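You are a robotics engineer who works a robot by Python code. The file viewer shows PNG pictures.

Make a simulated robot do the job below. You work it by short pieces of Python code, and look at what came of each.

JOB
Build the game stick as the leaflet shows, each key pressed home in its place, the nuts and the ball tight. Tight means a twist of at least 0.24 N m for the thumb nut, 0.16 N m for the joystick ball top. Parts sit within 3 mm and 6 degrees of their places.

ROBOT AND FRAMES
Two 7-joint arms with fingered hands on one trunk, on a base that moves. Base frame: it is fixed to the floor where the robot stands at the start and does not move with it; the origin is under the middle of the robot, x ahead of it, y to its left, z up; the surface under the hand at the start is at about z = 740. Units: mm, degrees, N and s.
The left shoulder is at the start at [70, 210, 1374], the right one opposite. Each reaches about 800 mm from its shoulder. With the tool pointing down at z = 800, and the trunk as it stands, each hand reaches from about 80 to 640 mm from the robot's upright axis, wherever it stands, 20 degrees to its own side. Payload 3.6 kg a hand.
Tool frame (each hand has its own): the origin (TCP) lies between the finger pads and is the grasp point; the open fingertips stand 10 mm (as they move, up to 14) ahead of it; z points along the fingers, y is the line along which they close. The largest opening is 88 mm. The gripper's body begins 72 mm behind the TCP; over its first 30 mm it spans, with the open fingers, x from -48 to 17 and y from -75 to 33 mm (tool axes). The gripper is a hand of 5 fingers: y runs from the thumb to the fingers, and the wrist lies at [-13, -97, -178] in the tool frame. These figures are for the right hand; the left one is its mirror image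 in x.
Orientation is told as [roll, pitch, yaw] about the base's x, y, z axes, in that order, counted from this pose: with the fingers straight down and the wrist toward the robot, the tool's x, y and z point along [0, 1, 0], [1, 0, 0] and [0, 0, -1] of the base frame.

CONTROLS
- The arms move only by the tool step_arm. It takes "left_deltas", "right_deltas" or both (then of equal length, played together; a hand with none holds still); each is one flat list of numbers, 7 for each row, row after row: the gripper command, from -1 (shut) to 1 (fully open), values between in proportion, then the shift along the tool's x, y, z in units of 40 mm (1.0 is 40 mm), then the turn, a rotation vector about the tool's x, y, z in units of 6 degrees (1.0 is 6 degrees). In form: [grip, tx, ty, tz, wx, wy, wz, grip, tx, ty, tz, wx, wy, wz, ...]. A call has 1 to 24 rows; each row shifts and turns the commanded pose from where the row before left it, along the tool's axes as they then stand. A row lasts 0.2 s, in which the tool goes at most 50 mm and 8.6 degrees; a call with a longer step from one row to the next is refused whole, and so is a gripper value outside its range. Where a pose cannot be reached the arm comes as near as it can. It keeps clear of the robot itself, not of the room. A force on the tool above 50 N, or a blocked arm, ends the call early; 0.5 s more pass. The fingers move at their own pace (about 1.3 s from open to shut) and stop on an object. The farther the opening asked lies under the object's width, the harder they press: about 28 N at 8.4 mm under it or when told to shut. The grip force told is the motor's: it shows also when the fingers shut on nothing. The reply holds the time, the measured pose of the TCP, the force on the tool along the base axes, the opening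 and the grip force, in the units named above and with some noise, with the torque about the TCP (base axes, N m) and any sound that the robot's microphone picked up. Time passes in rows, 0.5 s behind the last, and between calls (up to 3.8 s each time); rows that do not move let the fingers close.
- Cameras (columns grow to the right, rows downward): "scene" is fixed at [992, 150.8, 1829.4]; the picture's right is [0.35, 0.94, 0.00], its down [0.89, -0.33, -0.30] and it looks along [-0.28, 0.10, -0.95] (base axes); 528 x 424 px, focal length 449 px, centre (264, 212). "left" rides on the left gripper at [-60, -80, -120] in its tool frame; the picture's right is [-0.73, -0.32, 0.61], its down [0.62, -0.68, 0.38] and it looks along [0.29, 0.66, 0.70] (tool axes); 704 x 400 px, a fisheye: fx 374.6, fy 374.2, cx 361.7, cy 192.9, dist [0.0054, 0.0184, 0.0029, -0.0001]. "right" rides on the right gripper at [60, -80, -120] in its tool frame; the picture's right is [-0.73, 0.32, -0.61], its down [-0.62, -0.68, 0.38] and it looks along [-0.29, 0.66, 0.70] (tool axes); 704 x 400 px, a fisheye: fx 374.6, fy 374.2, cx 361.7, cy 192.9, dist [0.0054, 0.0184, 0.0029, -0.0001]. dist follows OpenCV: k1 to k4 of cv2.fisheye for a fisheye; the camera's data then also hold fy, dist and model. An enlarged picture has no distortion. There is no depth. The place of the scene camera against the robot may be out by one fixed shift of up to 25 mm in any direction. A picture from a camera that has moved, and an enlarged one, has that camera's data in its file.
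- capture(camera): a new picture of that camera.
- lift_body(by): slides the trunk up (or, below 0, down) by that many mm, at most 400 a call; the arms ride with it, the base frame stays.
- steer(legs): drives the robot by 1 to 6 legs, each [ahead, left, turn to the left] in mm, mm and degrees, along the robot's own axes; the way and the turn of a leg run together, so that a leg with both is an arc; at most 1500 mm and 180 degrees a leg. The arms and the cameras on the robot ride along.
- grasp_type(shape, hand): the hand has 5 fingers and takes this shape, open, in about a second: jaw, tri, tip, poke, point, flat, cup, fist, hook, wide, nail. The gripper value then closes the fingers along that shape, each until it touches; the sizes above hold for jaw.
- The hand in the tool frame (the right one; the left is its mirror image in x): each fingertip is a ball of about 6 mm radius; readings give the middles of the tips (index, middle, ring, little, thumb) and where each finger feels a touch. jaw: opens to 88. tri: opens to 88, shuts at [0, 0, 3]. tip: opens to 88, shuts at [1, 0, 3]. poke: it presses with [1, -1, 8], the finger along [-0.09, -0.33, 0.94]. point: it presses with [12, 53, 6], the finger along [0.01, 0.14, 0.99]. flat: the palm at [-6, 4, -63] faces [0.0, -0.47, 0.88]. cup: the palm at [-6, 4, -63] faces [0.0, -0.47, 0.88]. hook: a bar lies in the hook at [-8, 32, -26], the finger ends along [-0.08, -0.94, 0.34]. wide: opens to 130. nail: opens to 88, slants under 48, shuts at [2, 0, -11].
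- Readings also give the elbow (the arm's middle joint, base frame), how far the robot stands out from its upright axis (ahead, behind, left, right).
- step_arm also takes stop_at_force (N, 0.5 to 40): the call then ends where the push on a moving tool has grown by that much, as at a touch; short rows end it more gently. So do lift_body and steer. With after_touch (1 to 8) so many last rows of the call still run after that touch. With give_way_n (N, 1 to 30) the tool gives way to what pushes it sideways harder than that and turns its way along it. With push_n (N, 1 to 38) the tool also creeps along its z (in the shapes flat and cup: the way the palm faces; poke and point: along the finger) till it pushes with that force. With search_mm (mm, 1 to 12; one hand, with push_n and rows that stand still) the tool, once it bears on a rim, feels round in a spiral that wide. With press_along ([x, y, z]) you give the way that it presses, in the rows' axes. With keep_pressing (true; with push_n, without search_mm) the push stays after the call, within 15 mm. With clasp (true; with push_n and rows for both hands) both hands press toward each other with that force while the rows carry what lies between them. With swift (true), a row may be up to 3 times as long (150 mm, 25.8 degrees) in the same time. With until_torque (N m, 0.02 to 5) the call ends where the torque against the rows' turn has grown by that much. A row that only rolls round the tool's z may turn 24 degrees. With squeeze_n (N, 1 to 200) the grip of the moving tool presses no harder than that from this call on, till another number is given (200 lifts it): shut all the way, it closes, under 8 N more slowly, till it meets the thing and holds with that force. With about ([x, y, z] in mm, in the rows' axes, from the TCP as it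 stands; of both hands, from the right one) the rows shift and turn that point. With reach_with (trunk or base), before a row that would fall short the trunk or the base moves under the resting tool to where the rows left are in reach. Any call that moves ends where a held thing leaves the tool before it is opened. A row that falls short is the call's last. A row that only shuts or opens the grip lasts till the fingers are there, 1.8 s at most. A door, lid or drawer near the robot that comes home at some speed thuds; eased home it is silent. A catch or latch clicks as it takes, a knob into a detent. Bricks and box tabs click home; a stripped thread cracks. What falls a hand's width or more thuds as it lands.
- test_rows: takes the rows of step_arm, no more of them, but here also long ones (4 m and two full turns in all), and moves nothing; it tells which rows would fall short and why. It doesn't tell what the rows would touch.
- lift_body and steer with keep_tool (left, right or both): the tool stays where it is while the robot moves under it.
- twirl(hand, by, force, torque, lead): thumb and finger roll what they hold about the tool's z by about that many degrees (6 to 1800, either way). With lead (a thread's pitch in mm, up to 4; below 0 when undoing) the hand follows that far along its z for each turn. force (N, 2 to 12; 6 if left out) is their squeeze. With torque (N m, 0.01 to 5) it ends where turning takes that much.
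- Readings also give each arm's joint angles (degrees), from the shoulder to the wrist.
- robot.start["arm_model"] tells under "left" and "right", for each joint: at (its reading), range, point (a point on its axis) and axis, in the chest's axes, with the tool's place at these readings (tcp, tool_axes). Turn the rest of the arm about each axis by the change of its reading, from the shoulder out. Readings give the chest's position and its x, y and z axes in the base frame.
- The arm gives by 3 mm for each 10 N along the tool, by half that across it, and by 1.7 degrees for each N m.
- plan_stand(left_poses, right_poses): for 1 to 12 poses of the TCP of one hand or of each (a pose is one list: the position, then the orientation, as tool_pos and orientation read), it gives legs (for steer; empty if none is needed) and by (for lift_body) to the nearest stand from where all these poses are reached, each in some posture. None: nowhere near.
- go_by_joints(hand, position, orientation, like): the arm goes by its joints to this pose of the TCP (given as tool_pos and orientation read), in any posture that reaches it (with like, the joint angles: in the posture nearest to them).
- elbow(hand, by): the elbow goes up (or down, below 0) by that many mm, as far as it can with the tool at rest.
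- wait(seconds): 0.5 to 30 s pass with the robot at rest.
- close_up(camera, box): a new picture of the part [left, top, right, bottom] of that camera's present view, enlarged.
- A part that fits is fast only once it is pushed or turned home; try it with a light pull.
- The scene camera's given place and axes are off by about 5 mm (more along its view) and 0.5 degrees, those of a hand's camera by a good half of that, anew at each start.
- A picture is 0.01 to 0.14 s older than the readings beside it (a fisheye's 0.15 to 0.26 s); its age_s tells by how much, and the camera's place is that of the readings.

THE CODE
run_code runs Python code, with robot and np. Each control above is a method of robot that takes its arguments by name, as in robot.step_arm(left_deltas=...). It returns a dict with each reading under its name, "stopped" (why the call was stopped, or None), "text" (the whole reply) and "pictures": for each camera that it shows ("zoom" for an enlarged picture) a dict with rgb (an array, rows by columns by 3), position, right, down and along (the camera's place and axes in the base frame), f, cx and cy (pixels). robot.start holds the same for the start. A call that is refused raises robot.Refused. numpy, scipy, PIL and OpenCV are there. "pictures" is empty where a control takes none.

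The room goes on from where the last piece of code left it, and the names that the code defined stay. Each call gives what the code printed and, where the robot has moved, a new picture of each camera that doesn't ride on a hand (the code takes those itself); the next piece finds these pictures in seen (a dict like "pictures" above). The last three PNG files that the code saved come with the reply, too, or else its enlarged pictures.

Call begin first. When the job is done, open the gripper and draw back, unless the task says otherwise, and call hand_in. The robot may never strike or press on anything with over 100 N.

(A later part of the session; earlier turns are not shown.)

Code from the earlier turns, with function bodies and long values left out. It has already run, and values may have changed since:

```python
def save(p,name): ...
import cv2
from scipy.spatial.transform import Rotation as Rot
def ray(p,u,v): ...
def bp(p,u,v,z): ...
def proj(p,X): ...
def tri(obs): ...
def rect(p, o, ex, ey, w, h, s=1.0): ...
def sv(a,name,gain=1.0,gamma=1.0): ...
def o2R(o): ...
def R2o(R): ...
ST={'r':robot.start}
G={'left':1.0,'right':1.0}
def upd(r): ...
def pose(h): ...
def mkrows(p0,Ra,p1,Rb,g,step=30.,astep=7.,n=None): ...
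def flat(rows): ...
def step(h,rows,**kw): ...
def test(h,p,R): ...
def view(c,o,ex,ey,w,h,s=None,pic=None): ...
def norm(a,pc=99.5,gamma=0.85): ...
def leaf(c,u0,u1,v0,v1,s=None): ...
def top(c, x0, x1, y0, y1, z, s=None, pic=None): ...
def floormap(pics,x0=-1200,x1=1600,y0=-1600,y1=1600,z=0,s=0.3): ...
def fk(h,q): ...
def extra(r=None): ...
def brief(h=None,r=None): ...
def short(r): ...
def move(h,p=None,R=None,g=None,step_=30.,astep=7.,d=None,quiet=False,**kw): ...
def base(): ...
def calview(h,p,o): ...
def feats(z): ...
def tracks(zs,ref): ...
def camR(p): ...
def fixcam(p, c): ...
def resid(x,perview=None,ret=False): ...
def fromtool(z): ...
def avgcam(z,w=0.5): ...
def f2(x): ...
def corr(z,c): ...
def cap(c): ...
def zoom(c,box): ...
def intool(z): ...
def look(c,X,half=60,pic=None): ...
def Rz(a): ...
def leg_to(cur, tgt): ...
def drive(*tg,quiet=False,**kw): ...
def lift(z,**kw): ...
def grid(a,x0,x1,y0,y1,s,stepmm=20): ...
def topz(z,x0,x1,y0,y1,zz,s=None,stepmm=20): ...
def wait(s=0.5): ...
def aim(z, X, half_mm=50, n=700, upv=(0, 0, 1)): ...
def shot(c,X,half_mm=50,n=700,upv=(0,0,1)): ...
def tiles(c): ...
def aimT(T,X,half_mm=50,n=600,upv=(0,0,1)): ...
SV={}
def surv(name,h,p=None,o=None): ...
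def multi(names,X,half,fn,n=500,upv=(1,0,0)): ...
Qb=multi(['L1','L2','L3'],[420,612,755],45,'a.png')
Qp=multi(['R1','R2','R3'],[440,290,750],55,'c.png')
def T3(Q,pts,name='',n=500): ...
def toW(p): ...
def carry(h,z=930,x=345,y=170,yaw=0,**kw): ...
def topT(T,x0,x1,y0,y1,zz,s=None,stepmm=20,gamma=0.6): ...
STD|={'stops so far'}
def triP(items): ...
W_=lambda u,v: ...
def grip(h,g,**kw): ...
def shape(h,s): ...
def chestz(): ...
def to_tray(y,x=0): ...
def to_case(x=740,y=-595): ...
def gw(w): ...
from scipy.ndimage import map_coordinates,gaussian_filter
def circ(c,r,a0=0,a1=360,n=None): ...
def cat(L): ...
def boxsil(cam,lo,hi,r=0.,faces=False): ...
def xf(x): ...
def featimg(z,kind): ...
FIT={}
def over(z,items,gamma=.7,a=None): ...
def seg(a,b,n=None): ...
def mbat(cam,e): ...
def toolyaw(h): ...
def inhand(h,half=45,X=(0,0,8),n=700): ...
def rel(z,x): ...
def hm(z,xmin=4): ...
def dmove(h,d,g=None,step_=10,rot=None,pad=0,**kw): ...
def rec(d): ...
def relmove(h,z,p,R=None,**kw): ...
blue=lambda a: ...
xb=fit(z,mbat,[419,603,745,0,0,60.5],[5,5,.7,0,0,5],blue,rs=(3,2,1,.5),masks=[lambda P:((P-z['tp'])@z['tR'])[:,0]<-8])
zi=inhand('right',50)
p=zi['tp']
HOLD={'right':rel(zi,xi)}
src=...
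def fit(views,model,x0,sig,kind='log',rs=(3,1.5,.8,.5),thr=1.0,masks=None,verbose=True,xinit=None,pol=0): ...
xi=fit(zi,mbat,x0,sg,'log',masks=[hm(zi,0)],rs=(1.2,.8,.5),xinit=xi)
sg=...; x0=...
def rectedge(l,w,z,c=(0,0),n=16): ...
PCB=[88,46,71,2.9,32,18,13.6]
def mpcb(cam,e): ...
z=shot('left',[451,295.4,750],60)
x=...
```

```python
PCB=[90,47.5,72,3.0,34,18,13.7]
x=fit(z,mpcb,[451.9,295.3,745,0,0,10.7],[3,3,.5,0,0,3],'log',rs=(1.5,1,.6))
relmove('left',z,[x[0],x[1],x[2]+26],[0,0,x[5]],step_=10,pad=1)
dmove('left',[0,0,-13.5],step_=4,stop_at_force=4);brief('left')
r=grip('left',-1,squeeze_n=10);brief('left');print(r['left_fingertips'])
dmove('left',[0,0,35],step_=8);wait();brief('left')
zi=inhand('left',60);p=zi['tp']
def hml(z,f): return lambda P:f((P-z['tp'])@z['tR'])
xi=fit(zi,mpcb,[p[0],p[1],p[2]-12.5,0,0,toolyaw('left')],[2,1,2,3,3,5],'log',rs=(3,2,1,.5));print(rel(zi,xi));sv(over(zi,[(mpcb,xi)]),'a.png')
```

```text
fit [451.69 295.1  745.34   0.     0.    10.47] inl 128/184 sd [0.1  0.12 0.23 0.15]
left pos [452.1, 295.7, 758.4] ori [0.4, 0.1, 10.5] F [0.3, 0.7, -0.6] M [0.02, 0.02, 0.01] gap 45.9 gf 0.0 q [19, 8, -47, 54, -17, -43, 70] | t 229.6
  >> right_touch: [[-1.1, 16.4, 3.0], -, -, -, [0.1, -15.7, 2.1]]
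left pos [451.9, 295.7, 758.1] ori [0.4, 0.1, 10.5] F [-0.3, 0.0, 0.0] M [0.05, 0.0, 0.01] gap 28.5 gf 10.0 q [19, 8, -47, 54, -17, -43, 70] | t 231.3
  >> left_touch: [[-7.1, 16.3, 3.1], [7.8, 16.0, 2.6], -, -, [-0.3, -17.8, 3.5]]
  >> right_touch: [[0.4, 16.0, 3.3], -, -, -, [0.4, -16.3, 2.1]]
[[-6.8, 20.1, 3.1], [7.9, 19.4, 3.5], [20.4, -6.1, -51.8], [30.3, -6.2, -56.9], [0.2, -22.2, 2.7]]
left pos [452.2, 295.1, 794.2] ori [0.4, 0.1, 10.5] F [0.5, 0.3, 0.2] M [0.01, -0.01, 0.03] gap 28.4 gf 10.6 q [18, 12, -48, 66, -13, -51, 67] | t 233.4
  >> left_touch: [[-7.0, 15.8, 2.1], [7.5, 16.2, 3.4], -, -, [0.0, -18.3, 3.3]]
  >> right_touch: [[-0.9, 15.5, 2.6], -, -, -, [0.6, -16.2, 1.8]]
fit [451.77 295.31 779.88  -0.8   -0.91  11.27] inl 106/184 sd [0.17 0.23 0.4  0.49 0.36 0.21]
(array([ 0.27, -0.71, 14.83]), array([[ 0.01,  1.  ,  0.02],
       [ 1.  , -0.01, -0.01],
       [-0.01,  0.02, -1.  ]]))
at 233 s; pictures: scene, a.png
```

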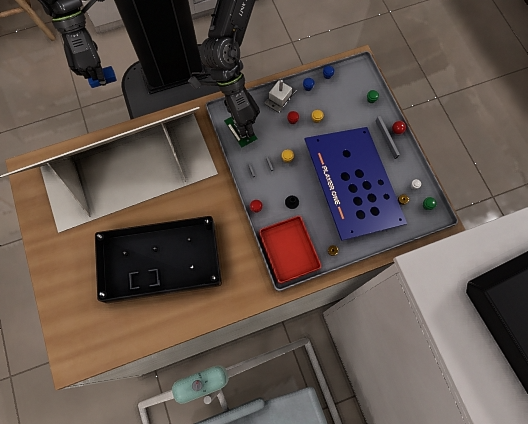

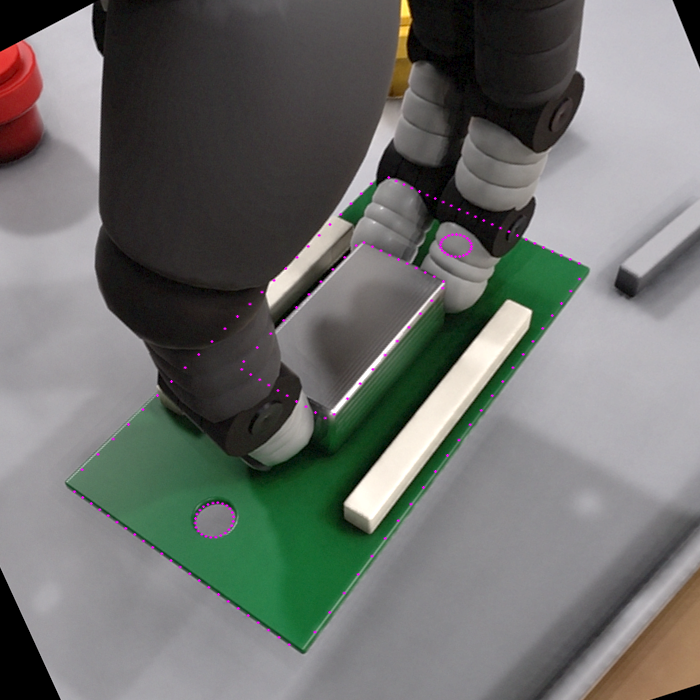

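```python
HOLD['left']=rel(zi,xi)
dmove('left',[0,0,90],step_=25);carry('left',quiet=True)
to_case(740,-595)
move('left',[640,-200,900],[0,0,85],quiet=True);move('right',[860,-200,900],[0,0,95],quiet=True)
lift(1260);brief()
# case model, fitted on the survey pictures
CP=dict(ju=74,jv=-5,js=68,pu=-45,pv=-30,cu=-40.6,cv=39.5,cl=66.5,cw=38.4,ct=3,cz=18.3,pz=11.5,pr=5.5,bz=50,br=9,su=126,sv=68)
CK=list(CP)
def mcase(cam,e,parts='pcb'):
    c=dict(CP)
    if len(e):c=dict(zip(CK,e))
    L=[]
    # case frame: x=u, y=-v
    if 'p' in parts:
        for s in(-1,1):L.append(circ([c['pu']+s*36,-c['pv'],c['pz']],c['pr'],n=30))
    if 'c' in parts:
        u,v,l,w,t,z=c['cu'],-c['cv'],c['cl']/2,c['cw']/2,c['ct'],c['cz']
        for s in(-1,1):
            L+=[seg([u+s*l,v-w,z],[u+s*l,v+w,z],14),seg([u+s*(l-t),v-w+t,z],[u+s*(l-t),v+w-t,z],14)]
            for k in(-1,1):
                L+=[seg([u+s*l,v+k*w,z],[u+s*12.5,v+k*w,z],8),seg([u+s*(l-t),v+k*(w-t),z],[u+s*12.5,v+k*(w-t),z],8)]
    if 'b' in parts:
        for s in(-1,1):
            for k in(-1,1):L.append(circ([s*c['su'],k*c['sv'],c['bz']],c['br'],n=30))
    return cat(L)
for T in [SV['CL1'],SV['CR1']]:
    q=aimT(T,[700,-30,760],140,1400)
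    sg=dict.fromkeys(CK,0);sg.update(cu=1,cv=1,cl=1,cw=1,ct=1,pr=1,br=1,pu=1,pv=1)
    x=fit(q,mcase,[699.8,.7,740,0,0,78.7]+list(CP.values()),[2,2,1,0,0,1]+list(sg.values()),'log',rs=(2,1,.6),thr=.5)
    print({k:round(v,1) for k,v in zip(CK,x[6:])})
sv(over(q,[(mcase,x)],gamma=.5),'a.png')
```

```text
>> left_touch: [[-7.1, 16.5, 2.9], [7.0, 15.1, 3.0], -, -, [0.0, -18.3, 2.5]]
  >> right_touch: [[0.2, 16.2, 2.3], -, -, -, [-1.6, -16.1, 2.5]]
  >> left_touch: [[-8.2, 15.2, 3.3], [6.5, 15.3, 2.2], -, -, [0.5, -18.4, 3.4]]
  >> right_touch: [[0.5, 15.8, 3.0], -, -, -, [1.0, -15.7, 2.6]]
  >> left_touch: [[-8.2, 14.7, 2.9], [6.4, 14.9, 3.5], -, -, [-0.2, -19.3, 3.4]]
  >> right_touch: [[0.5, 16.8, 2.7], -, -, -, [-1.5, -15.6, 3.6]]
  >> left_touch: [[-8.2, 14.6, 2.6], [6.8, 14.9, 3.7], -, -, [-0.1, -18.9, 3.3]]
  >> right_touch: [[0.6, 16.5, 2.8], -, -, -, [-0.9, -15.2, 2.6]]
  >> left_touch: [[-8.1, 15.8, 3.0], [7.1, 15.2, 2.4], -, -, [-0.3, -19.0, 2.8]]
  >> right_touch: [[0.0, 15.9, 2.6], -, -, -, [-0.8, -16.0, 3.7]]
base [ 739.9 -595.5   89.9]
  >> left_touch: [[-8.4, 14.8, 3.0], [7.4, 15.2, 3.3], -, -, [0.2, -19.1, 3.0]]
  >> right_touch: [[-0.2, 16.6, 2.6], -, -, -, [-0.5, -15.8, 2.7]]
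left pos [640.8, -198.7, 785.4] ori [0.1, 0.3, 85.2] F [-0.2, 1.4, 0.4] M [0.0, 0.0, 0.01] gap 27.9 gf 10.2 q [6, 31, -50, 111, -5, -67, 55] | t 260.9
right pos [858.4, -202.0, 789.6] ori [0.1, 0.2, 94.9] F [-0.3, 0.7, -0.6] M [0.0, 0.01, 0.02] gap 26.2 gf 9.8 q [-5, 23, -34, 113, -6, -64, 38] | t 260.9
  >> left_touch: [[-8.4, 14.8, 3.0], [7.4, 15.2, 3.3], -, -, [0.2, -19.1, 3.0]]
  >> right_touch: [[-0.2, 16.6, 2.6], -, -, -, [-0.5, -15.8, 2.7]]
fit [699.69   1.32 740.07   0.     0.    78.64  74.    -5.    68.   -44.57 -30.09 -40.26  39.89  66.86  38.8    2.91  18.3   11.5    5.89  50.     8.7  126.
  68.  ] inl 273/300 sd [0.08 0.1  0.13 0.03 0.14 0.14 0.11 0.1  0.19 0.16 0.1  0.08 0.05]
{'ju': np.float64(74.0), 'jv': np.float64(-5.0), 'js': np.float64(68.0), 'pu': np.float64(-44.6), 'pv': np.float64(-30.1), 'cu': np.float64(-40.3), 'cv': np.float64(39.9), 'cl': np.float64(66.9), 'cw': np.float64(38.8), 'ct': np.float64(2.9), 'cz': np.float64(18.3), 'pz': np.float64(11.5), 'pr': np.float64(5.9), 'bz': np.float64(50.0), 'br': np.float64(8.7), 'su': np.float64(126.0), 'sv': np.float64(68.0)}
fit [699.5    0.43 739.52   0.     0.    78.63  74.    -5.    68.   -44.81 -30.53 -40.24  39.94  66.84  38.83   2.81  18.3   11.5    5.89  50.     8.64 126.
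  68.  ] inl 237/269 sd [0.11 0.14 0.18 0.04 0.16 0.16 0.12 0.11 0.18 0.16 0.1  0.09 0.07]
{'ju': np.float64(74.0), 'jv': np.float64(-5.0), 'js': np.float64(68.0), 'pu': np.float64(-44.8), 'pv': np.float64(-30.5), 'cu': np.float64(-40.2), 'cv': np.float64(39.9), 'cl': np.float64(66.8), 'cw': np.float64(38.8), 'ct': np.float64(2.8), 'cz': np.float64(18.3), 'pz': np.float64(11.5), 'pr': np.float64(5.9), 'bz': np.float64(50.0), 'br': np.float64(8.6), 'su': np.float64(126.0), 'sv': np.float64(68.0)}
at 261 s; pictures: scene, a.png
```

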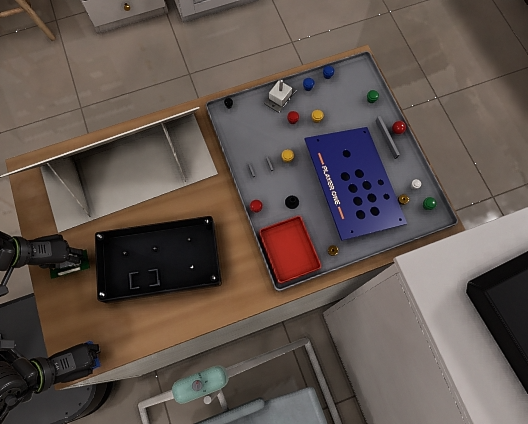

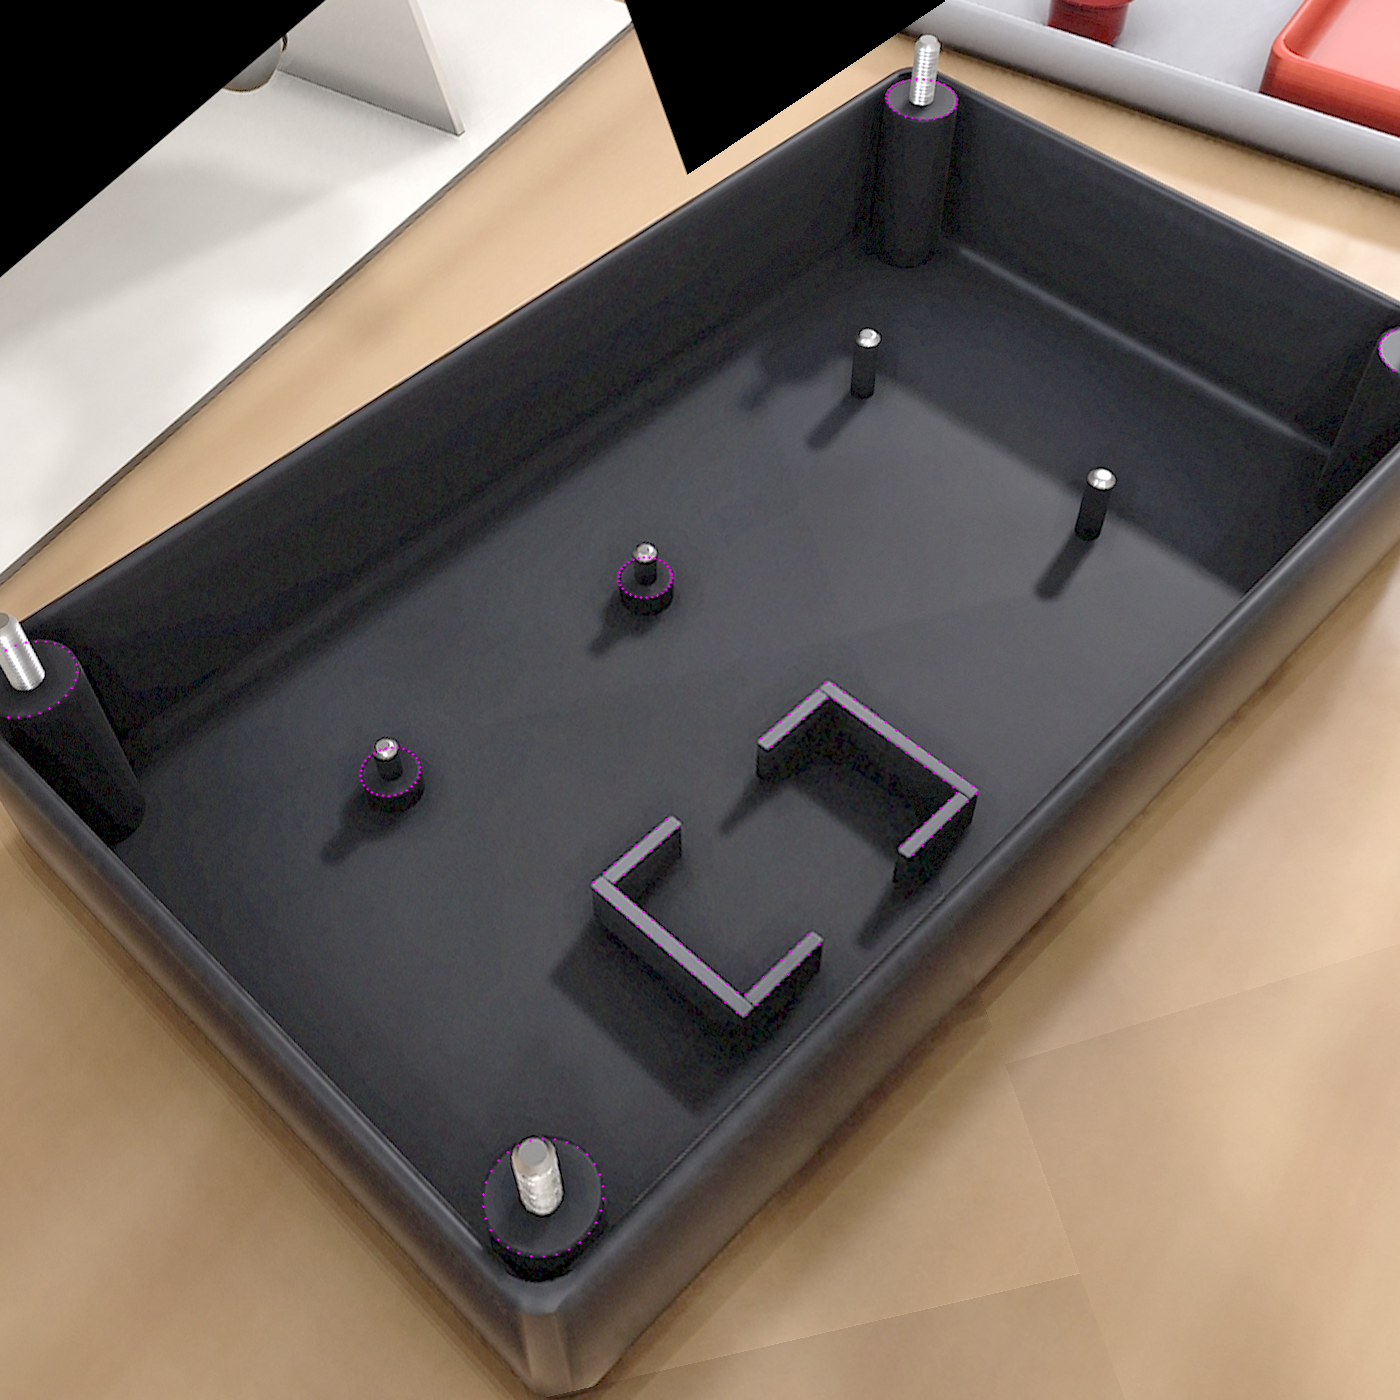

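```python
CP.update(cu=-40.2,cv=39.9,cl=66.9,cw=38.8,ct=2.9,pr=5.9,br=8.7,pu=-44.7,pv=-30.3)
XC=np.array([699.6,.9,739.8,0,0,78.64])
def c2w(u,v,z=0,X=None):
    p,R=xf(XC if X is None else X);return p+R@np.array([u,-v,z],float)
def extra(r=None,touch=False):
    r=r or ST['r']
    for l in r['text'].split('\n'):
        k=l.split(':')[0]
        if k in STD or 'joints allow a turn' in l or ('_touch' in k and not touch): continue
        print('  >>',l)
dmove('left',[0,0,60],step_=20);dmove('right',[0,0,70],step_=20)
move('left',[620,-230,850],[0,0,75])
B=c2w(CP['cu'],CP['cv'])
move('right',[800,-90,860],[0,0,140]);move('right',[B[0],B[1],860],[0,0,168.64]);wait()
p,R=pose('right')
zl=shot('left',p-R[:,2]*30,80,800)
def prof(z,p,R,x=0,s=5):
    a=rect(z,p+R@np.array([x,70,-100]),-R[:,1],R[:,2],140,125,s);a=np.ascontiguousarray(norm(a,gamma=.6))
    for y in range(-60,61,20):
        for zz in range(-80,21,20):cv2.circle(a,(int((70-y)*s),int((zz+100)*s)),2,(255,0,0),-1)
        cv2.putText(a,str(y),(int((70-y)*s)-8,12),0,.4,(255,255,0),1)
    for zz in range(-80,21,20):cv2.putText(a,str(zz),(2,int((zz+100)*s)+4),0,.4,(255,255,0),1)
    return a
sv(prof(zl,p,R),'a.png');print(R.T@(zl['position']-p))
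```

```text
left pos [619.0, -229.5, 850.8] ori [0.0, -0.4, 74.8] F [-0.6, -0.5, -0.5] M [0.0, 0.0, 0.03] gap 27.9 gf 10.6 q [4, 43, -48, 129, 4, -69, 47] | t 264.6
right pos [802.1, -89.1, 857.1] ori [0.1, -0.2, 140.3] F [0.3, -0.5, -0.4] M [0.03, 0.0, 0.02] gap 26.7 gf 10.2 q [26, 24, -41, 95, 42, -62, -10] | t 266.7
right pos [731.1, -48.6, 861.5] ori [-0.3, 0.2, 168.4] F [0.5, -0.6, -1.1] M [0.03, 0.0, 0.01] gap 26.7 gf 10.1 q [42, 10, -48, 67, 62, -65, -46] | t 268.2
[ 282.17   20.84 -109.29]
at 269 s; pictures: scene, a.png
```

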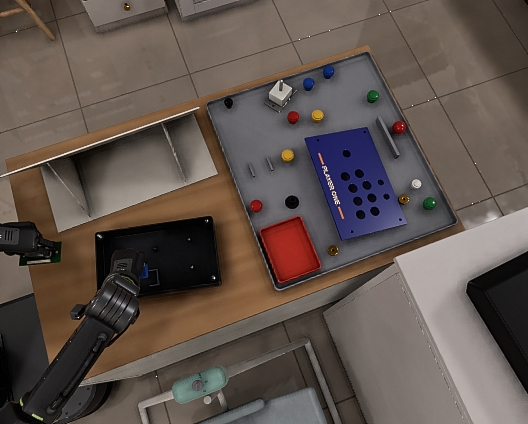

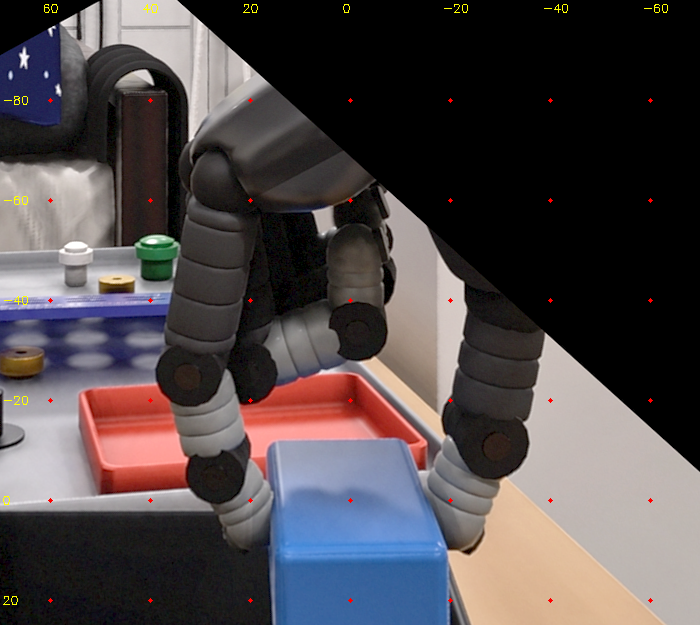

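```python
def toolfor(h,p,R):
    # tool pose that puts the held part at (p,R)
    t,Ro=HOLD[h];Rt=R@Ro.T;return p-Rt@t,Rt
ucase=xf(XC)[1][:,0]
Rb=Rot.from_rotvec(-np.radians(5)*ucase).as_matrix()@Rz(78.64+180);print('battery up axis',Rb[:,2])
pt,Rt=toolfor('right',c2w(CP['cu'],CP['cv']-1,60),Rb);print(pt,R2o(Rt))
move('right',pt,Rt,step_=15);wait()
def casefit(z,parts='pcb',masks=None,X=None,sig=(2,2,1,0,0,.7),rs=(2.5,1.5,.8,.5)):
    m=lambda cam,e:mcase(cam,e,parts)
    return fit(z,m,XC if X is None else X,sig,'log',rs=rs,thr=.5,masks=masks),m
def x_of(p,R):
    yaw=np.degrees(np.arctan2(R[1,0],R[0,0]));rv=Rot.from_matrix(R@Rz(-yaw)).as_rotvec()
    return np.array([*p,*np.degrees(rv[:2]),yaw+np.degrees(rv[2])])
def heldx(h,z):
    t,Ro=HOLD[h];return x_of(z['tp']+z['tR']@t,z['tR']@Ro)
z=shot('right',c2w(CP['cu']-10,CP['cv']-15,30),80,900)
xc,mc=casefit(z)
xi=fit(z,mbat,heldx('right',z),[1,.7,1,2,2,2],'log',masks=[hm(z,0)],rs=(2,1,.5));print(rel(z,xi)[0])
sv(over(z,[(mbat,xi),(mc,xc)],gamma=.5),'a.png')
```

```text
battery up axis [-0.09  0.02  1.  ]
[728.03 -46.03 814.58] [ -0.25   5.06 168.43]
right pos [728.3, -43.8, 815.6] ori [-0.4, 5.1, 168.5] F [-1.0, -0.4, -0.7] M [0.01, 0.02, 0.04] gap 26.7 gf 9.6 q [44, 5, -50, 54, 59, -62, -50] | t 270.0
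fit [699.22   1.64 740.63   0.     0.    78.76] inl 125/195 sd [0.13 0.09 0.26 0.07]
fit [ 728.99  -42.79  800.82   -0.85   -4.78 -100.65] inl 71/72 sd [0.37 0.22 0.6  1.   1.63 0.59]
[-0.7  -1.21 15.04]
at 270 s; pictures: scene, a.png
```

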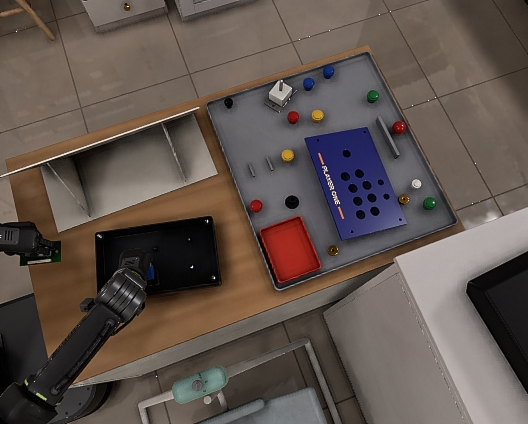

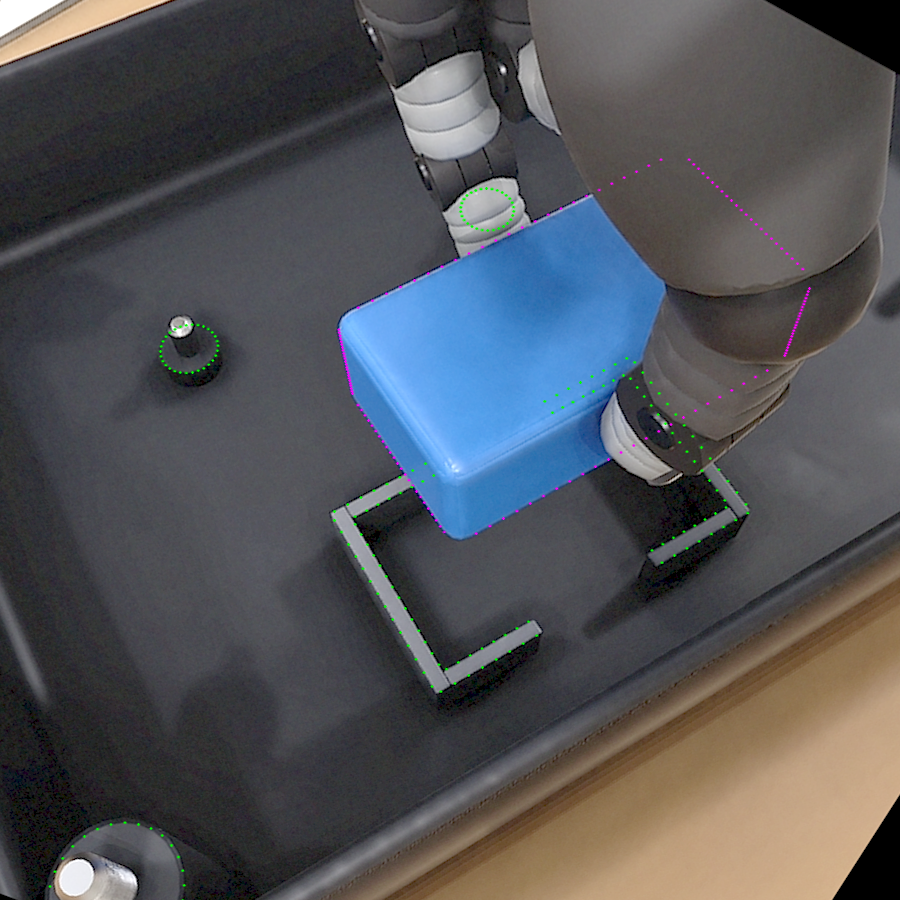

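```python
tgt=c2w(CP['cu'],CP['cv']-.5,23,xc);d=tgt-xi[:3];print(d)
dmove('right',[d[0],d[1],0],rot=[0,0,(xc[5]-xi[5]+90)%180-90]);dmove('right',[0,0,d[2]],step_=6,stop_at_force=3);wait();brief('right')
z=shot('right',c2w(CP['cu']-10,CP['cv']-15,25),80,900)
xc,mc=casefit(z)
xi=fit(z,mbat,heldx('right',z),[1,.7,1,2,2,2],'log',masks=[hm(z,0)],rs=(2,1,.5));print(rel(z,xi)[0])
def w2c(P,X=None):
    p,R=xf(XC if X is None else X);q=R.T@(np.array(P)-p);return q*[1,-1,1]
print(w2c(xi[:3],xc))
sv(over(z,[(mbat,xi),(mc,xc)],gamma=.5),'a.png')
```

```text
[  1.04  -2.68 -37.2 ]
right pos [727.4, -47.4, 777.1] ori [-0.2, 5.2, 167.9] F [-0.3, -0.7, -0.3] M [-0.02, -0.04, 0.05] gap 26.6 gf 9.9 q [43, 2, -50, 46, 60, -57, -56] | t 273.7
fit [699.36   0.63 739.85   0.     0.    78.69] inl 115/193 sd [0.14 0.08 0.2  0.09]
fit [ 729.98  -47.84  761.61   -1.6    -4.22 -103.34] inl 72/72 sd [0.37 0.22 0.6  1.02 1.64 0.57]
[ 0.17 -1.12 15.24]
[-41.52  39.53  21.76]
at 274 s; pictures: scene, a.png
```

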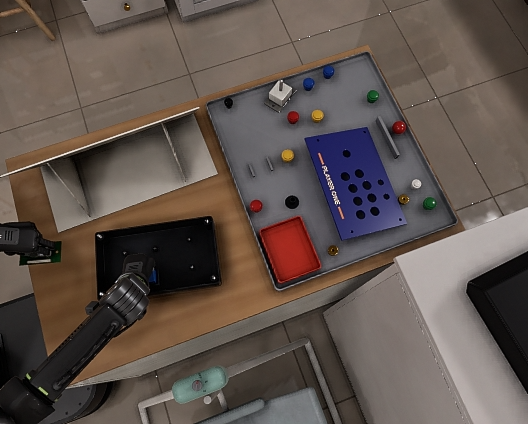

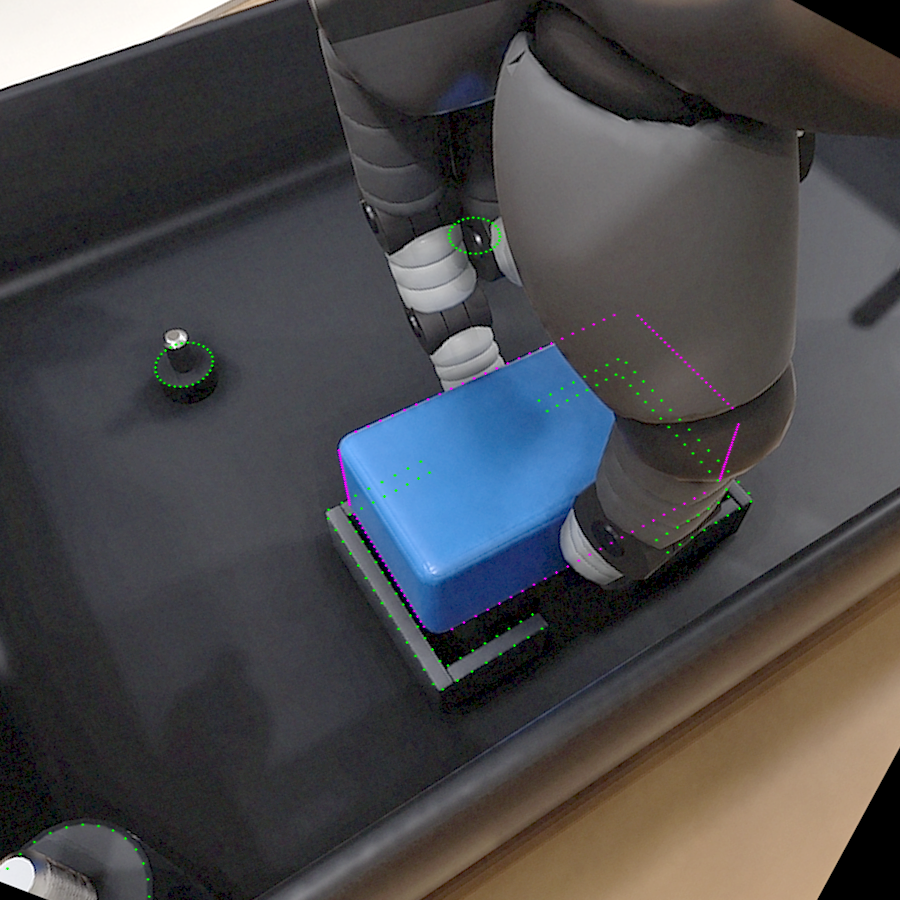

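```python
d=c2w(CP['cu'],CP['cv'],22,xc)-xi[:3]
dmove('right',[d[0],d[1],0],rot=[0,0,1.7],pad=1)
r=dmove('right',[0,0,-14],step_=2,stop_at_force=2.5);wait();brief('right')
z=shot('right',c2w(CP['cu']-10,CP['cv']-15,20),70,700)
xc,mc=casefit(z)
xi=fit(z,mbat,heldx('right',z),[1,.7,1,2,2,2],'log',masks=[hm(z,0)],rs=(2,1,.5));print(w2c(xi[:3],xc))
sv(norm(z['rgb'],gamma=.5),'a.png')
```

```text
right pos [728.7, -46.5, 774.9] ori [-0.1, 5.2, 169.4] F [0.9, -0.3, 0.0] M [0.02, 0.02, 0.01] gap 26.4 gf 9.9 q [43, 1, -50, 43, 61, -57, -59] | t 276.3
fit [700.13   1.46 739.72   0.     0.    78.47] inl 96/185 sd [0.16 0.1  0.23 0.1 ]
fit [731.21 -44.66 759.82   2.15  -5.35 -98.52] inl 63/71 sd [0.38 0.23 0.62 1.15 1.77 0.64]
[-38.97  39.67  20.1 ]
at 276 s; pictures: scene, a.png
```

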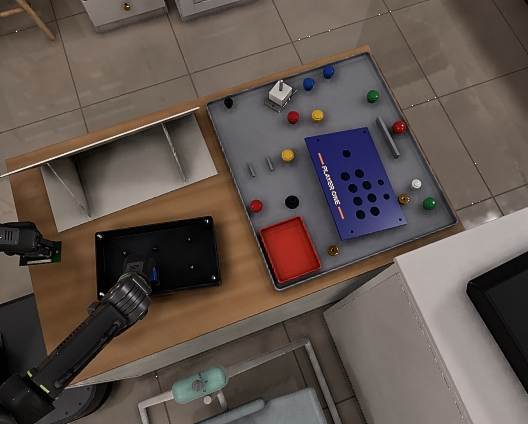

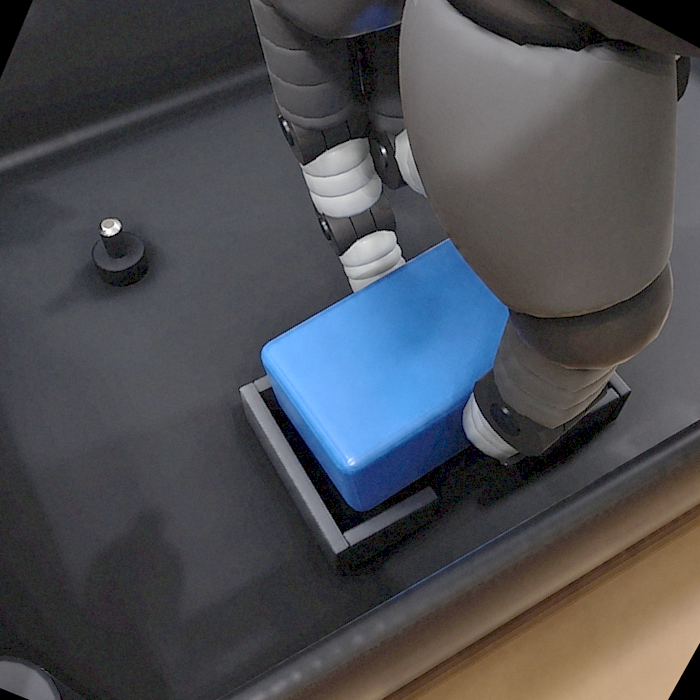

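```python
dmove('right',[0,0,2.5],pad=1)
for it in range(4):
    wait()
    z=shot('right',c2w(CP['cu']-10,CP['cv']-15,20),70,800)
    xc,mc=casefit(z)
    xi=fit(z,mbat,heldx('right',z),[1,.7,1,2,2,3],'log',masks=[hm(z,0)],rs=(2.5,1.5,1,.5));c=w2c(xi[:3],xc);dy=(xc[5]-xi[5]+90)%180-90
    print(c,dy,ST['r']['right_fingertips'][0],ST['r']['right_fingertips'][4])
    d=c2w(CP['cu'],CP['cv'],22,xc)-xi[:3]
    if np.hypot(d[0],d[1])<.8 and abs(dy)<1.2:break
    dmove('right',[d[0]*.8,d[1]*.8,0],rot=[0,0,dy*.6],pad=1)
r=dmove('right',[0,0,-14],step_=2,stop_at_force=2.5);brief('right');wait()
z=shot('right',c2w(CP['cu']-10,CP['cv']-15,20),70,700)
sv(norm(z['rgb'],gamma=.5),'a.png')
```

```text
fit [700.55   0.67 740.51   0.     0.    78.49] inl 105/184 sd [0.16 0.09 0.22 0.1 ]
fit [731.13 -44.9  762.47   1.39  -5.28 -98.34] inl 71/71 sd [0.37 0.21 0.6  1.03 1.73 0.61]
[-38.55  39.06  21.96] -3.171420277400671 [0.0, 18.8, 3.5] [-0.9, -20.1, 2.9]
fit [699.96   1.28 740.1    0.     0.    78.8 ] inl 98/186 sd [0.16 0.09 0.21 0.1 ]
fit [ 731.18  -46.59  761.7     0.02   -5.1  -100.5 ] inl 71/71 sd [0.36 0.22 0.59 1.   1.66 0.59]
[-40.89  39.92  21.6 ] -0.7041730846482324 [0.0, 18.8, 3.5] [-0.9, -20.1, 2.9]
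right pos [728.2, -48.0, 763.6] ori [-0.1, 5.3, 168.1] F [1.4, 0.2, -0.1] M [0.04, 0.01, -0.01] gap 26.1 gf 10.1 q [43, 1, -49, 41, 61, -55, -59] | t 281.6
  >> stopped in row 7 (right hand): the force on the tool changed by as much as was asked; the commanded pose now lies on the row's line, as far along as the tool got
at 282 s; pictures: scene, a.png
```

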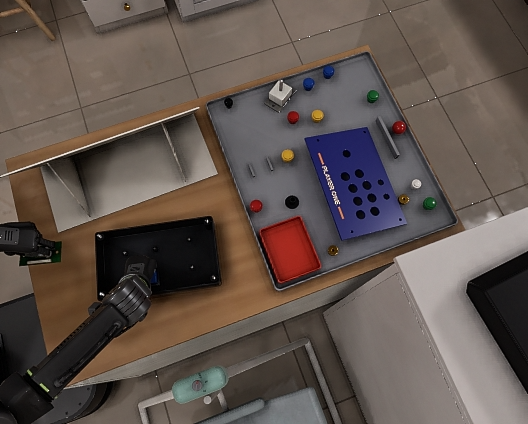

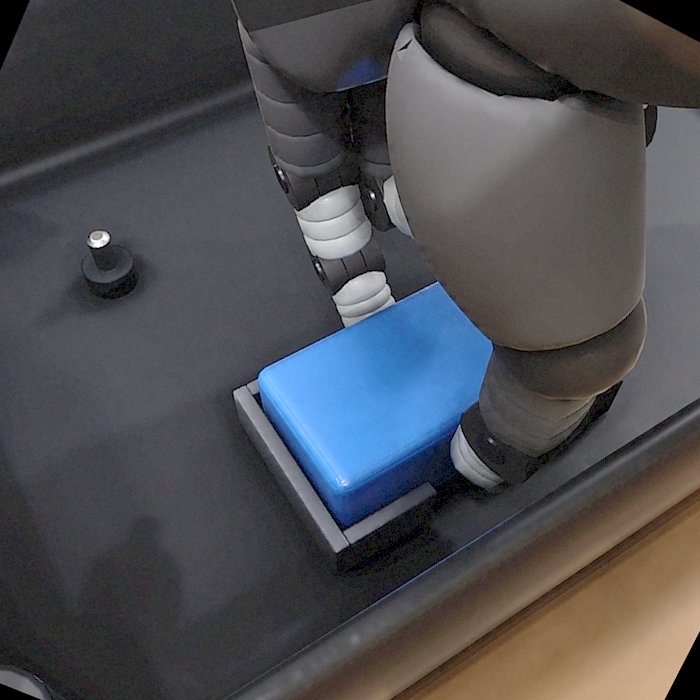

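```python
r=grip('right',gw(34));brief('right')
r=dmove('right',[-2,0.4,25],step_=5,stop_at_force=6);brief('right')
dmove('right',[0,0,40],step_=20);wait()
z=shot('right',c2w(CP['cu']-10,CP['cv']-15,20),80,800)
xc,mc=casefit(z)
xi=fit(z,mbat,x_of(c2w(CP['cu'],CP['cv'],4.5,xc),Rz(xc[5])),[1,1,1,2,2,3],blue,rs=(2.5,1.5,1));print(w2c(xi[:3],xc))
sv(norm(z['rgb'],gamma=.5),'a.png')
```

```text
right pos [727.8, -48.1, 763.4] ori [-0.1, 5.3, 168.1] F [0.0, -0.5, 0.5] M [0.0, 0.02, 0.0] gap 33.1 gf 0.2 q [43, 1, -49, 41, 61, -55, -59] | t 283.6
right pos [727.4, -48.8, 789.3] ori [-0.2, 5.4, 168.1] F [0.3, 0.5, -0.2] M [0.0, 0.0, 0.01] gap 33.1 gf 0.0 q [43, 3, -50, 49, 59, -59, -53] | t 285.3
fit [699.17   0.41 739.31   0.     0.    78.66] inl 125/195 sd [0.14 0.1  0.28 0.08]
fit [730.26 -46.9  747.86   1.82  -3.53  77.42] inl 64/144 sd [0.21 0.18 0.45 0.95 1.04 0.44]
[-40.27  39.78   8.55]
at 287 s; pictures: scene, a.png
```

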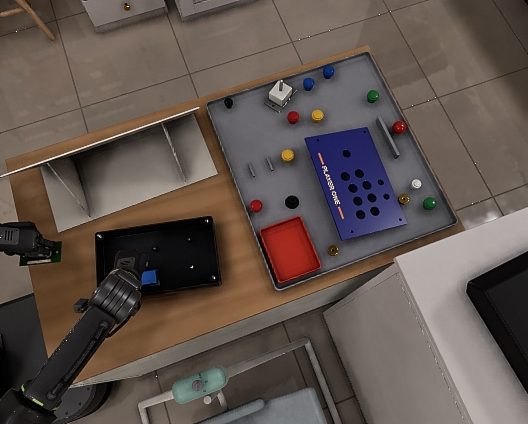

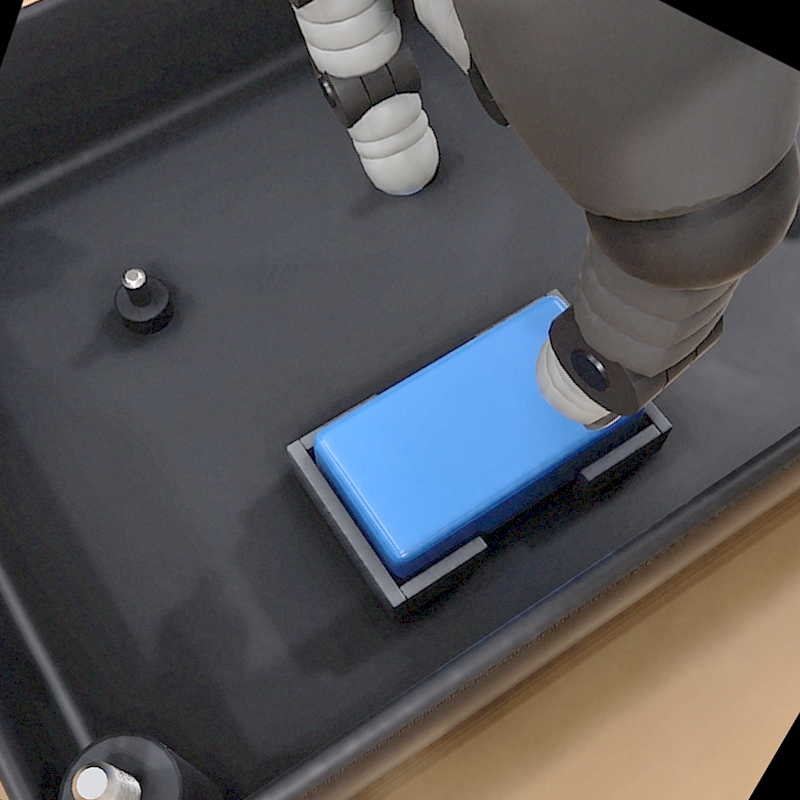

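```python
move('right',c2w(CP['cu'],CP['cv'],50),[0,0,168.6],g=gw(4),step_=10)
r=dmove('right',[0,0,-22],step_=3,stop_at_force=3);brief('right')
r=step('right',[[G['right'],0,0,0,0,0,0]]*6,push_n=10);brief('right');print(r['right_fingertips'])
dmove('right',[0,0,75],step_=20)
z=look('right',c2w(CP['cu'],CP['cv'],20),90)
move('right',[850,-150,870],[0,0,110])
```

```text
right pos [727.1, -42.0, 791.8] ori [0.1, 0.0, 168.2] F [-0.7, 0.0, 0.5] M [0.01, 0.02, -0.01] gap 5.2 gf 0.0 q [41, 4, -46, 49, 63, -57, -59] | t 288.3
right pos [727.9, -43.7, 776.9] ori [0.0, 0.1, 168.2] F [0.3, -0.4, 1.3] M [0.01, -0.04, 0.01] gap 4.9 gf 0.0 q [42, 2, -46, 44, 64, -55, -63] | t 290.3
  >> stopped in row 8 (right hand): the force on the tool changed by as much as was asked; the commanded pose now lies on the row's line, as far along as the tool got
right pos [728.2, -41.4, 774.7] ori [0.0, 0.0, 168.1] F [0.3, 1.8, 11.6] M [-0.05, -0.05, -0.01] gap 4.8 gf 0.0 q [42, 2, -46, 42, 65, -55, -64] | t 292.2
[[1.2, 6.2, 2.5], [-7.4, -3.1, -39.7], [-20.9, -5.4, -46.5], [-30.3, -6.9, -51.5], [0.6, -7.7, 2.0]]
right pos [849.3, -148.8, 871.3] ori [0.2, -0.1, 110.2] F [0.4, 0.3, 0.3] M [0.03, -0.03, 0.05] gap 4.1 gf 0.0 q [8, 26, -32, 117, 15, -72, 21] | t 296.1
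at 296 s; pictures: scene, 398_zoom.png
```

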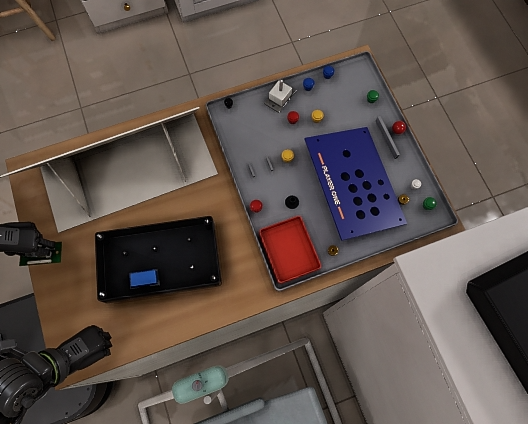

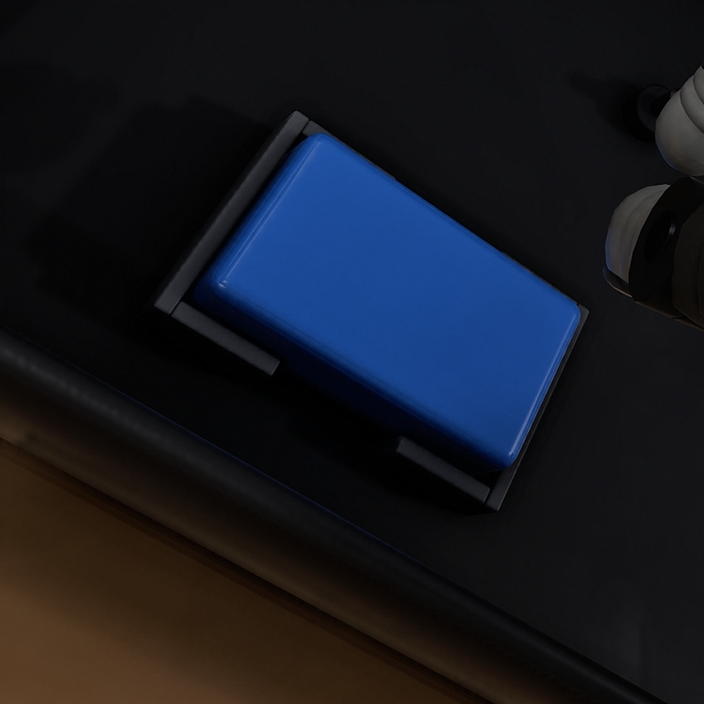

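```python
pt,Rt=toolfor('left',c2w(CP['pu'],CP['pv'],85),Rz(78.64));print(pt,R2o(Rt))
move('left',pt,Rt,step_=20)
pt,Rt=toolfor('left',c2w(CP['pu'],CP['pv'],40),Rz(78.64));move('left',pt,Rt,step_=10);wait()
def mc_pins(cam,e):
    L=[]
    for s in(-1,1):L.append(circ([CP['pu']+s*36,-CP['pv'],CP['pz']],CP['pr'],n=30))
    return cat([mcase(cam,e,'cb')]+L)
z=shot('left',c2w(CP['pu']-15,0,20),100,1000)
xc,mc=casefit(z)
hidden=lambda z:(lambda P:(lambda Q:((Q[:,0]>4)&(Q[:,1]>-40))|((Q[:,1]>25)&(Q[:,0]>-12)))((P-z['tp'])@z['tR']))
xi=fit(z,mpcb,heldx('left',z),[1,1,1,2,2,2],'log',masks=[hidden(z)],rs=(2,1,.5));print(rel(z,xi)[0],w2c(xi[:3],xc))
sv(over(z,[(mpcb,xi),(mc,xc)],gamma=.5),'a.png')
```

```text
[661.89 -36.21 839.61] [ 1.36  0.73 77.86]
left pos [663.0, -37.8, 838.9] ori [1.3, 1.0, 77.7] F [0.7, 0.5, -0.6] M [-0.02, -0.02, 0.0] gap 26.6 gf 9.7 q [31, 20, -48, 87, 15, -64, 34] | t 298.7
left pos [660.2, -34.9, 795.6] ori [1.3, 0.4, 77.8] F [-0.1, 0.1, -0.3] M [-0.02, 0.02, 0.0] gap 26.4 gf 9.6 q [29, 18, -49, 79, 12, -56, 34] | t 300.2
fit [699.81   0.57 740.14   0.     0.    78.45] inl 120/187 sd [0.11 0.09 0.22 0.09]
fit [659.17 -36.17 780.97   0.81   1.46  78.29] inl 78/102 sd [0.19 0.27 0.47 0.57 0.75 0.29]
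[ 0.19 -1.1  14.13] [-44.13 -32.46  40.84]
at 301 s; pictures: scene, a.png
```

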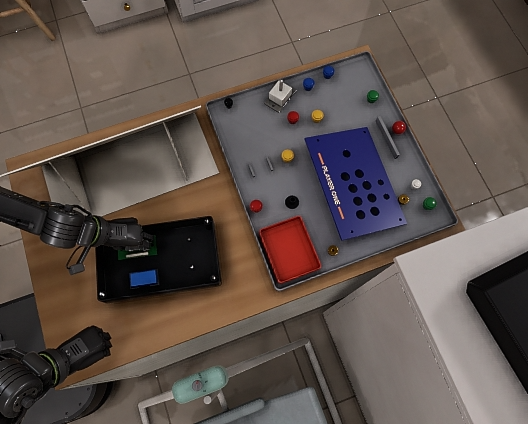

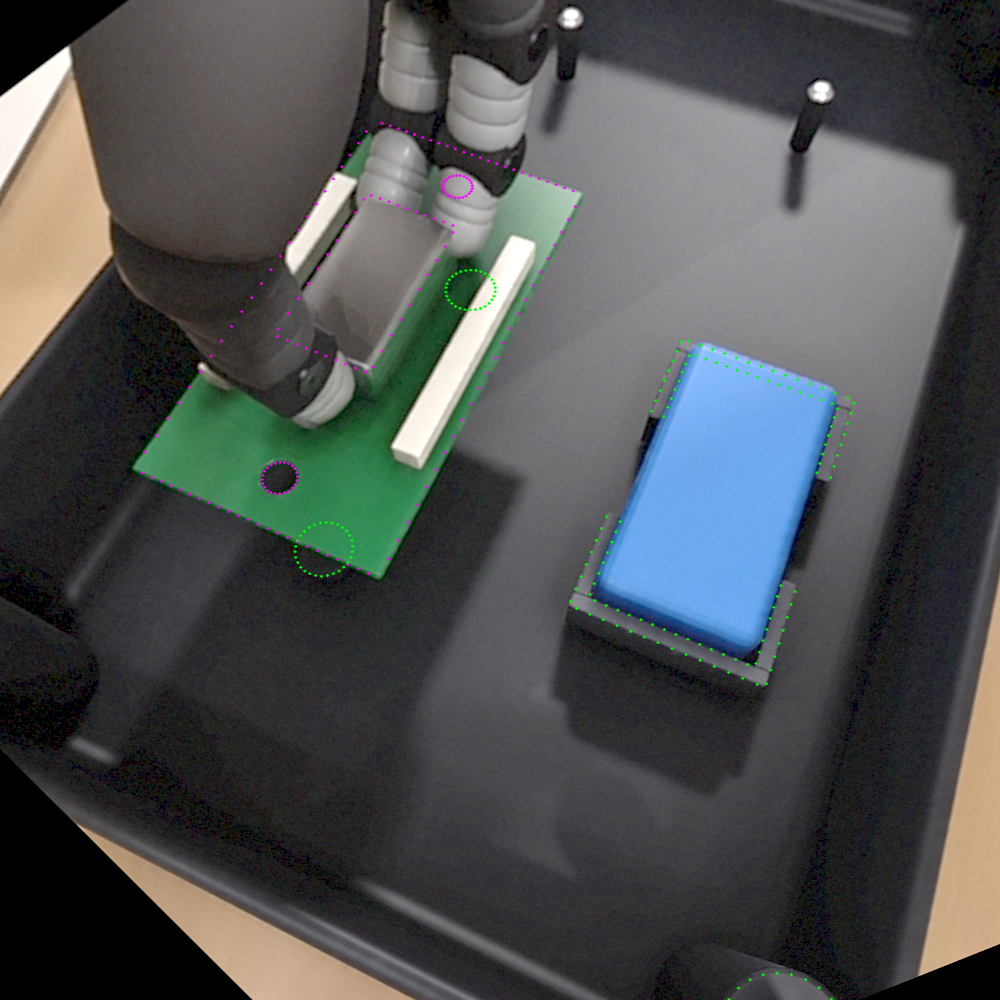

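```python
d=c2w(CP['pu'],CP['pv'],23.5,xc)-xi[:3];dmove('left',d,step_=6,pad=1)
def servo_pcb():
    wait()
    z=shot('left',c2w(CP['pu']-10,0,20),95,1000)
    xc,mc=casefit(z,'cb')
    xi=fit(z,mpcb,heldx('left',z),[1,1,1,2,2,2],'log',masks=[hidden(z)],rs=(2,1,.5));c=w2c(xi[:3],xc);dy=(xc[5]-xi[5]+90)%180-90
    print(c,dy);return z,xc,xi,dy,mc
for it in range(4):
    z,xc,xi,dy,mc=servo_pcb()
    d=c2w(CP['pu'],CP['pv'],22,xc)-xi[:3]
    if np.hypot(d[0],d[1])<.7 and abs(dy)<.7:break
    dmove('left',[d[0]*.85,d[1]*.85,0],rot=[0,0,dy*.7],pad=1)
sv(over(z,[(mpcb,xi),(mc,xc)],gamma=.5)[200:800,50:650],'a.png')
r=dmove('left',[0,0,-14],step_=2,stop_at_force=2.5);brief('left')
z,xc,xi,dy,mc=servo_pcb()
sv(norm(z['rgb'],gamma=.5)[150:800,50:700],'b.png')
```

```text
fit [699.76   0.28 740.18   0.     0.    78.55] inl 81/120 sd [0.18 0.21 0.45 0.17]
fit [661.47 -36.63 762.95   0.61   1.47  78.33] inl 71/102 sd [0.2  0.26 0.48 0.54 0.77 0.27]
[-43.78 -30.2   22.77] 0.22253863623387815
fit [699.97  -0.39 740.23   0.     0.    78.58] inl 77/120 sd [0.19 0.22 0.48 0.17]
fit [661.08 -38.25 764.19   0.5    1.46  78.82] inl 72/102 sd [0.2  0.26 0.48 0.55 0.76 0.27]
[-44.81 -30.63  23.96] -0.23846672709890981
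left pos [662.5, -35.8, 765.2] ori [1.2, 0.5, 78.2] F [-0.7, 0.7, 1.6] M [0.02, 0.04, 0.04] gap 26.5 gf 10.2 q [28, 16, -49, 73, 10, -51, 35] | t 305.2
fit [700.15   0.46 740.69   0.     0.    78.5 ] inl 72/120 sd [0.18 0.2  0.39 0.18]
fit [662.07 -36.94 750.89   0.58  -0.19  78.53] inl 78/103 sd [0.2  0.24 0.46 0.52 0.88 0.27]
[-44.25 -29.85  10.2 ] -0.03141900978906165
at 306 s; pictures: scene, a.png, b.png
```

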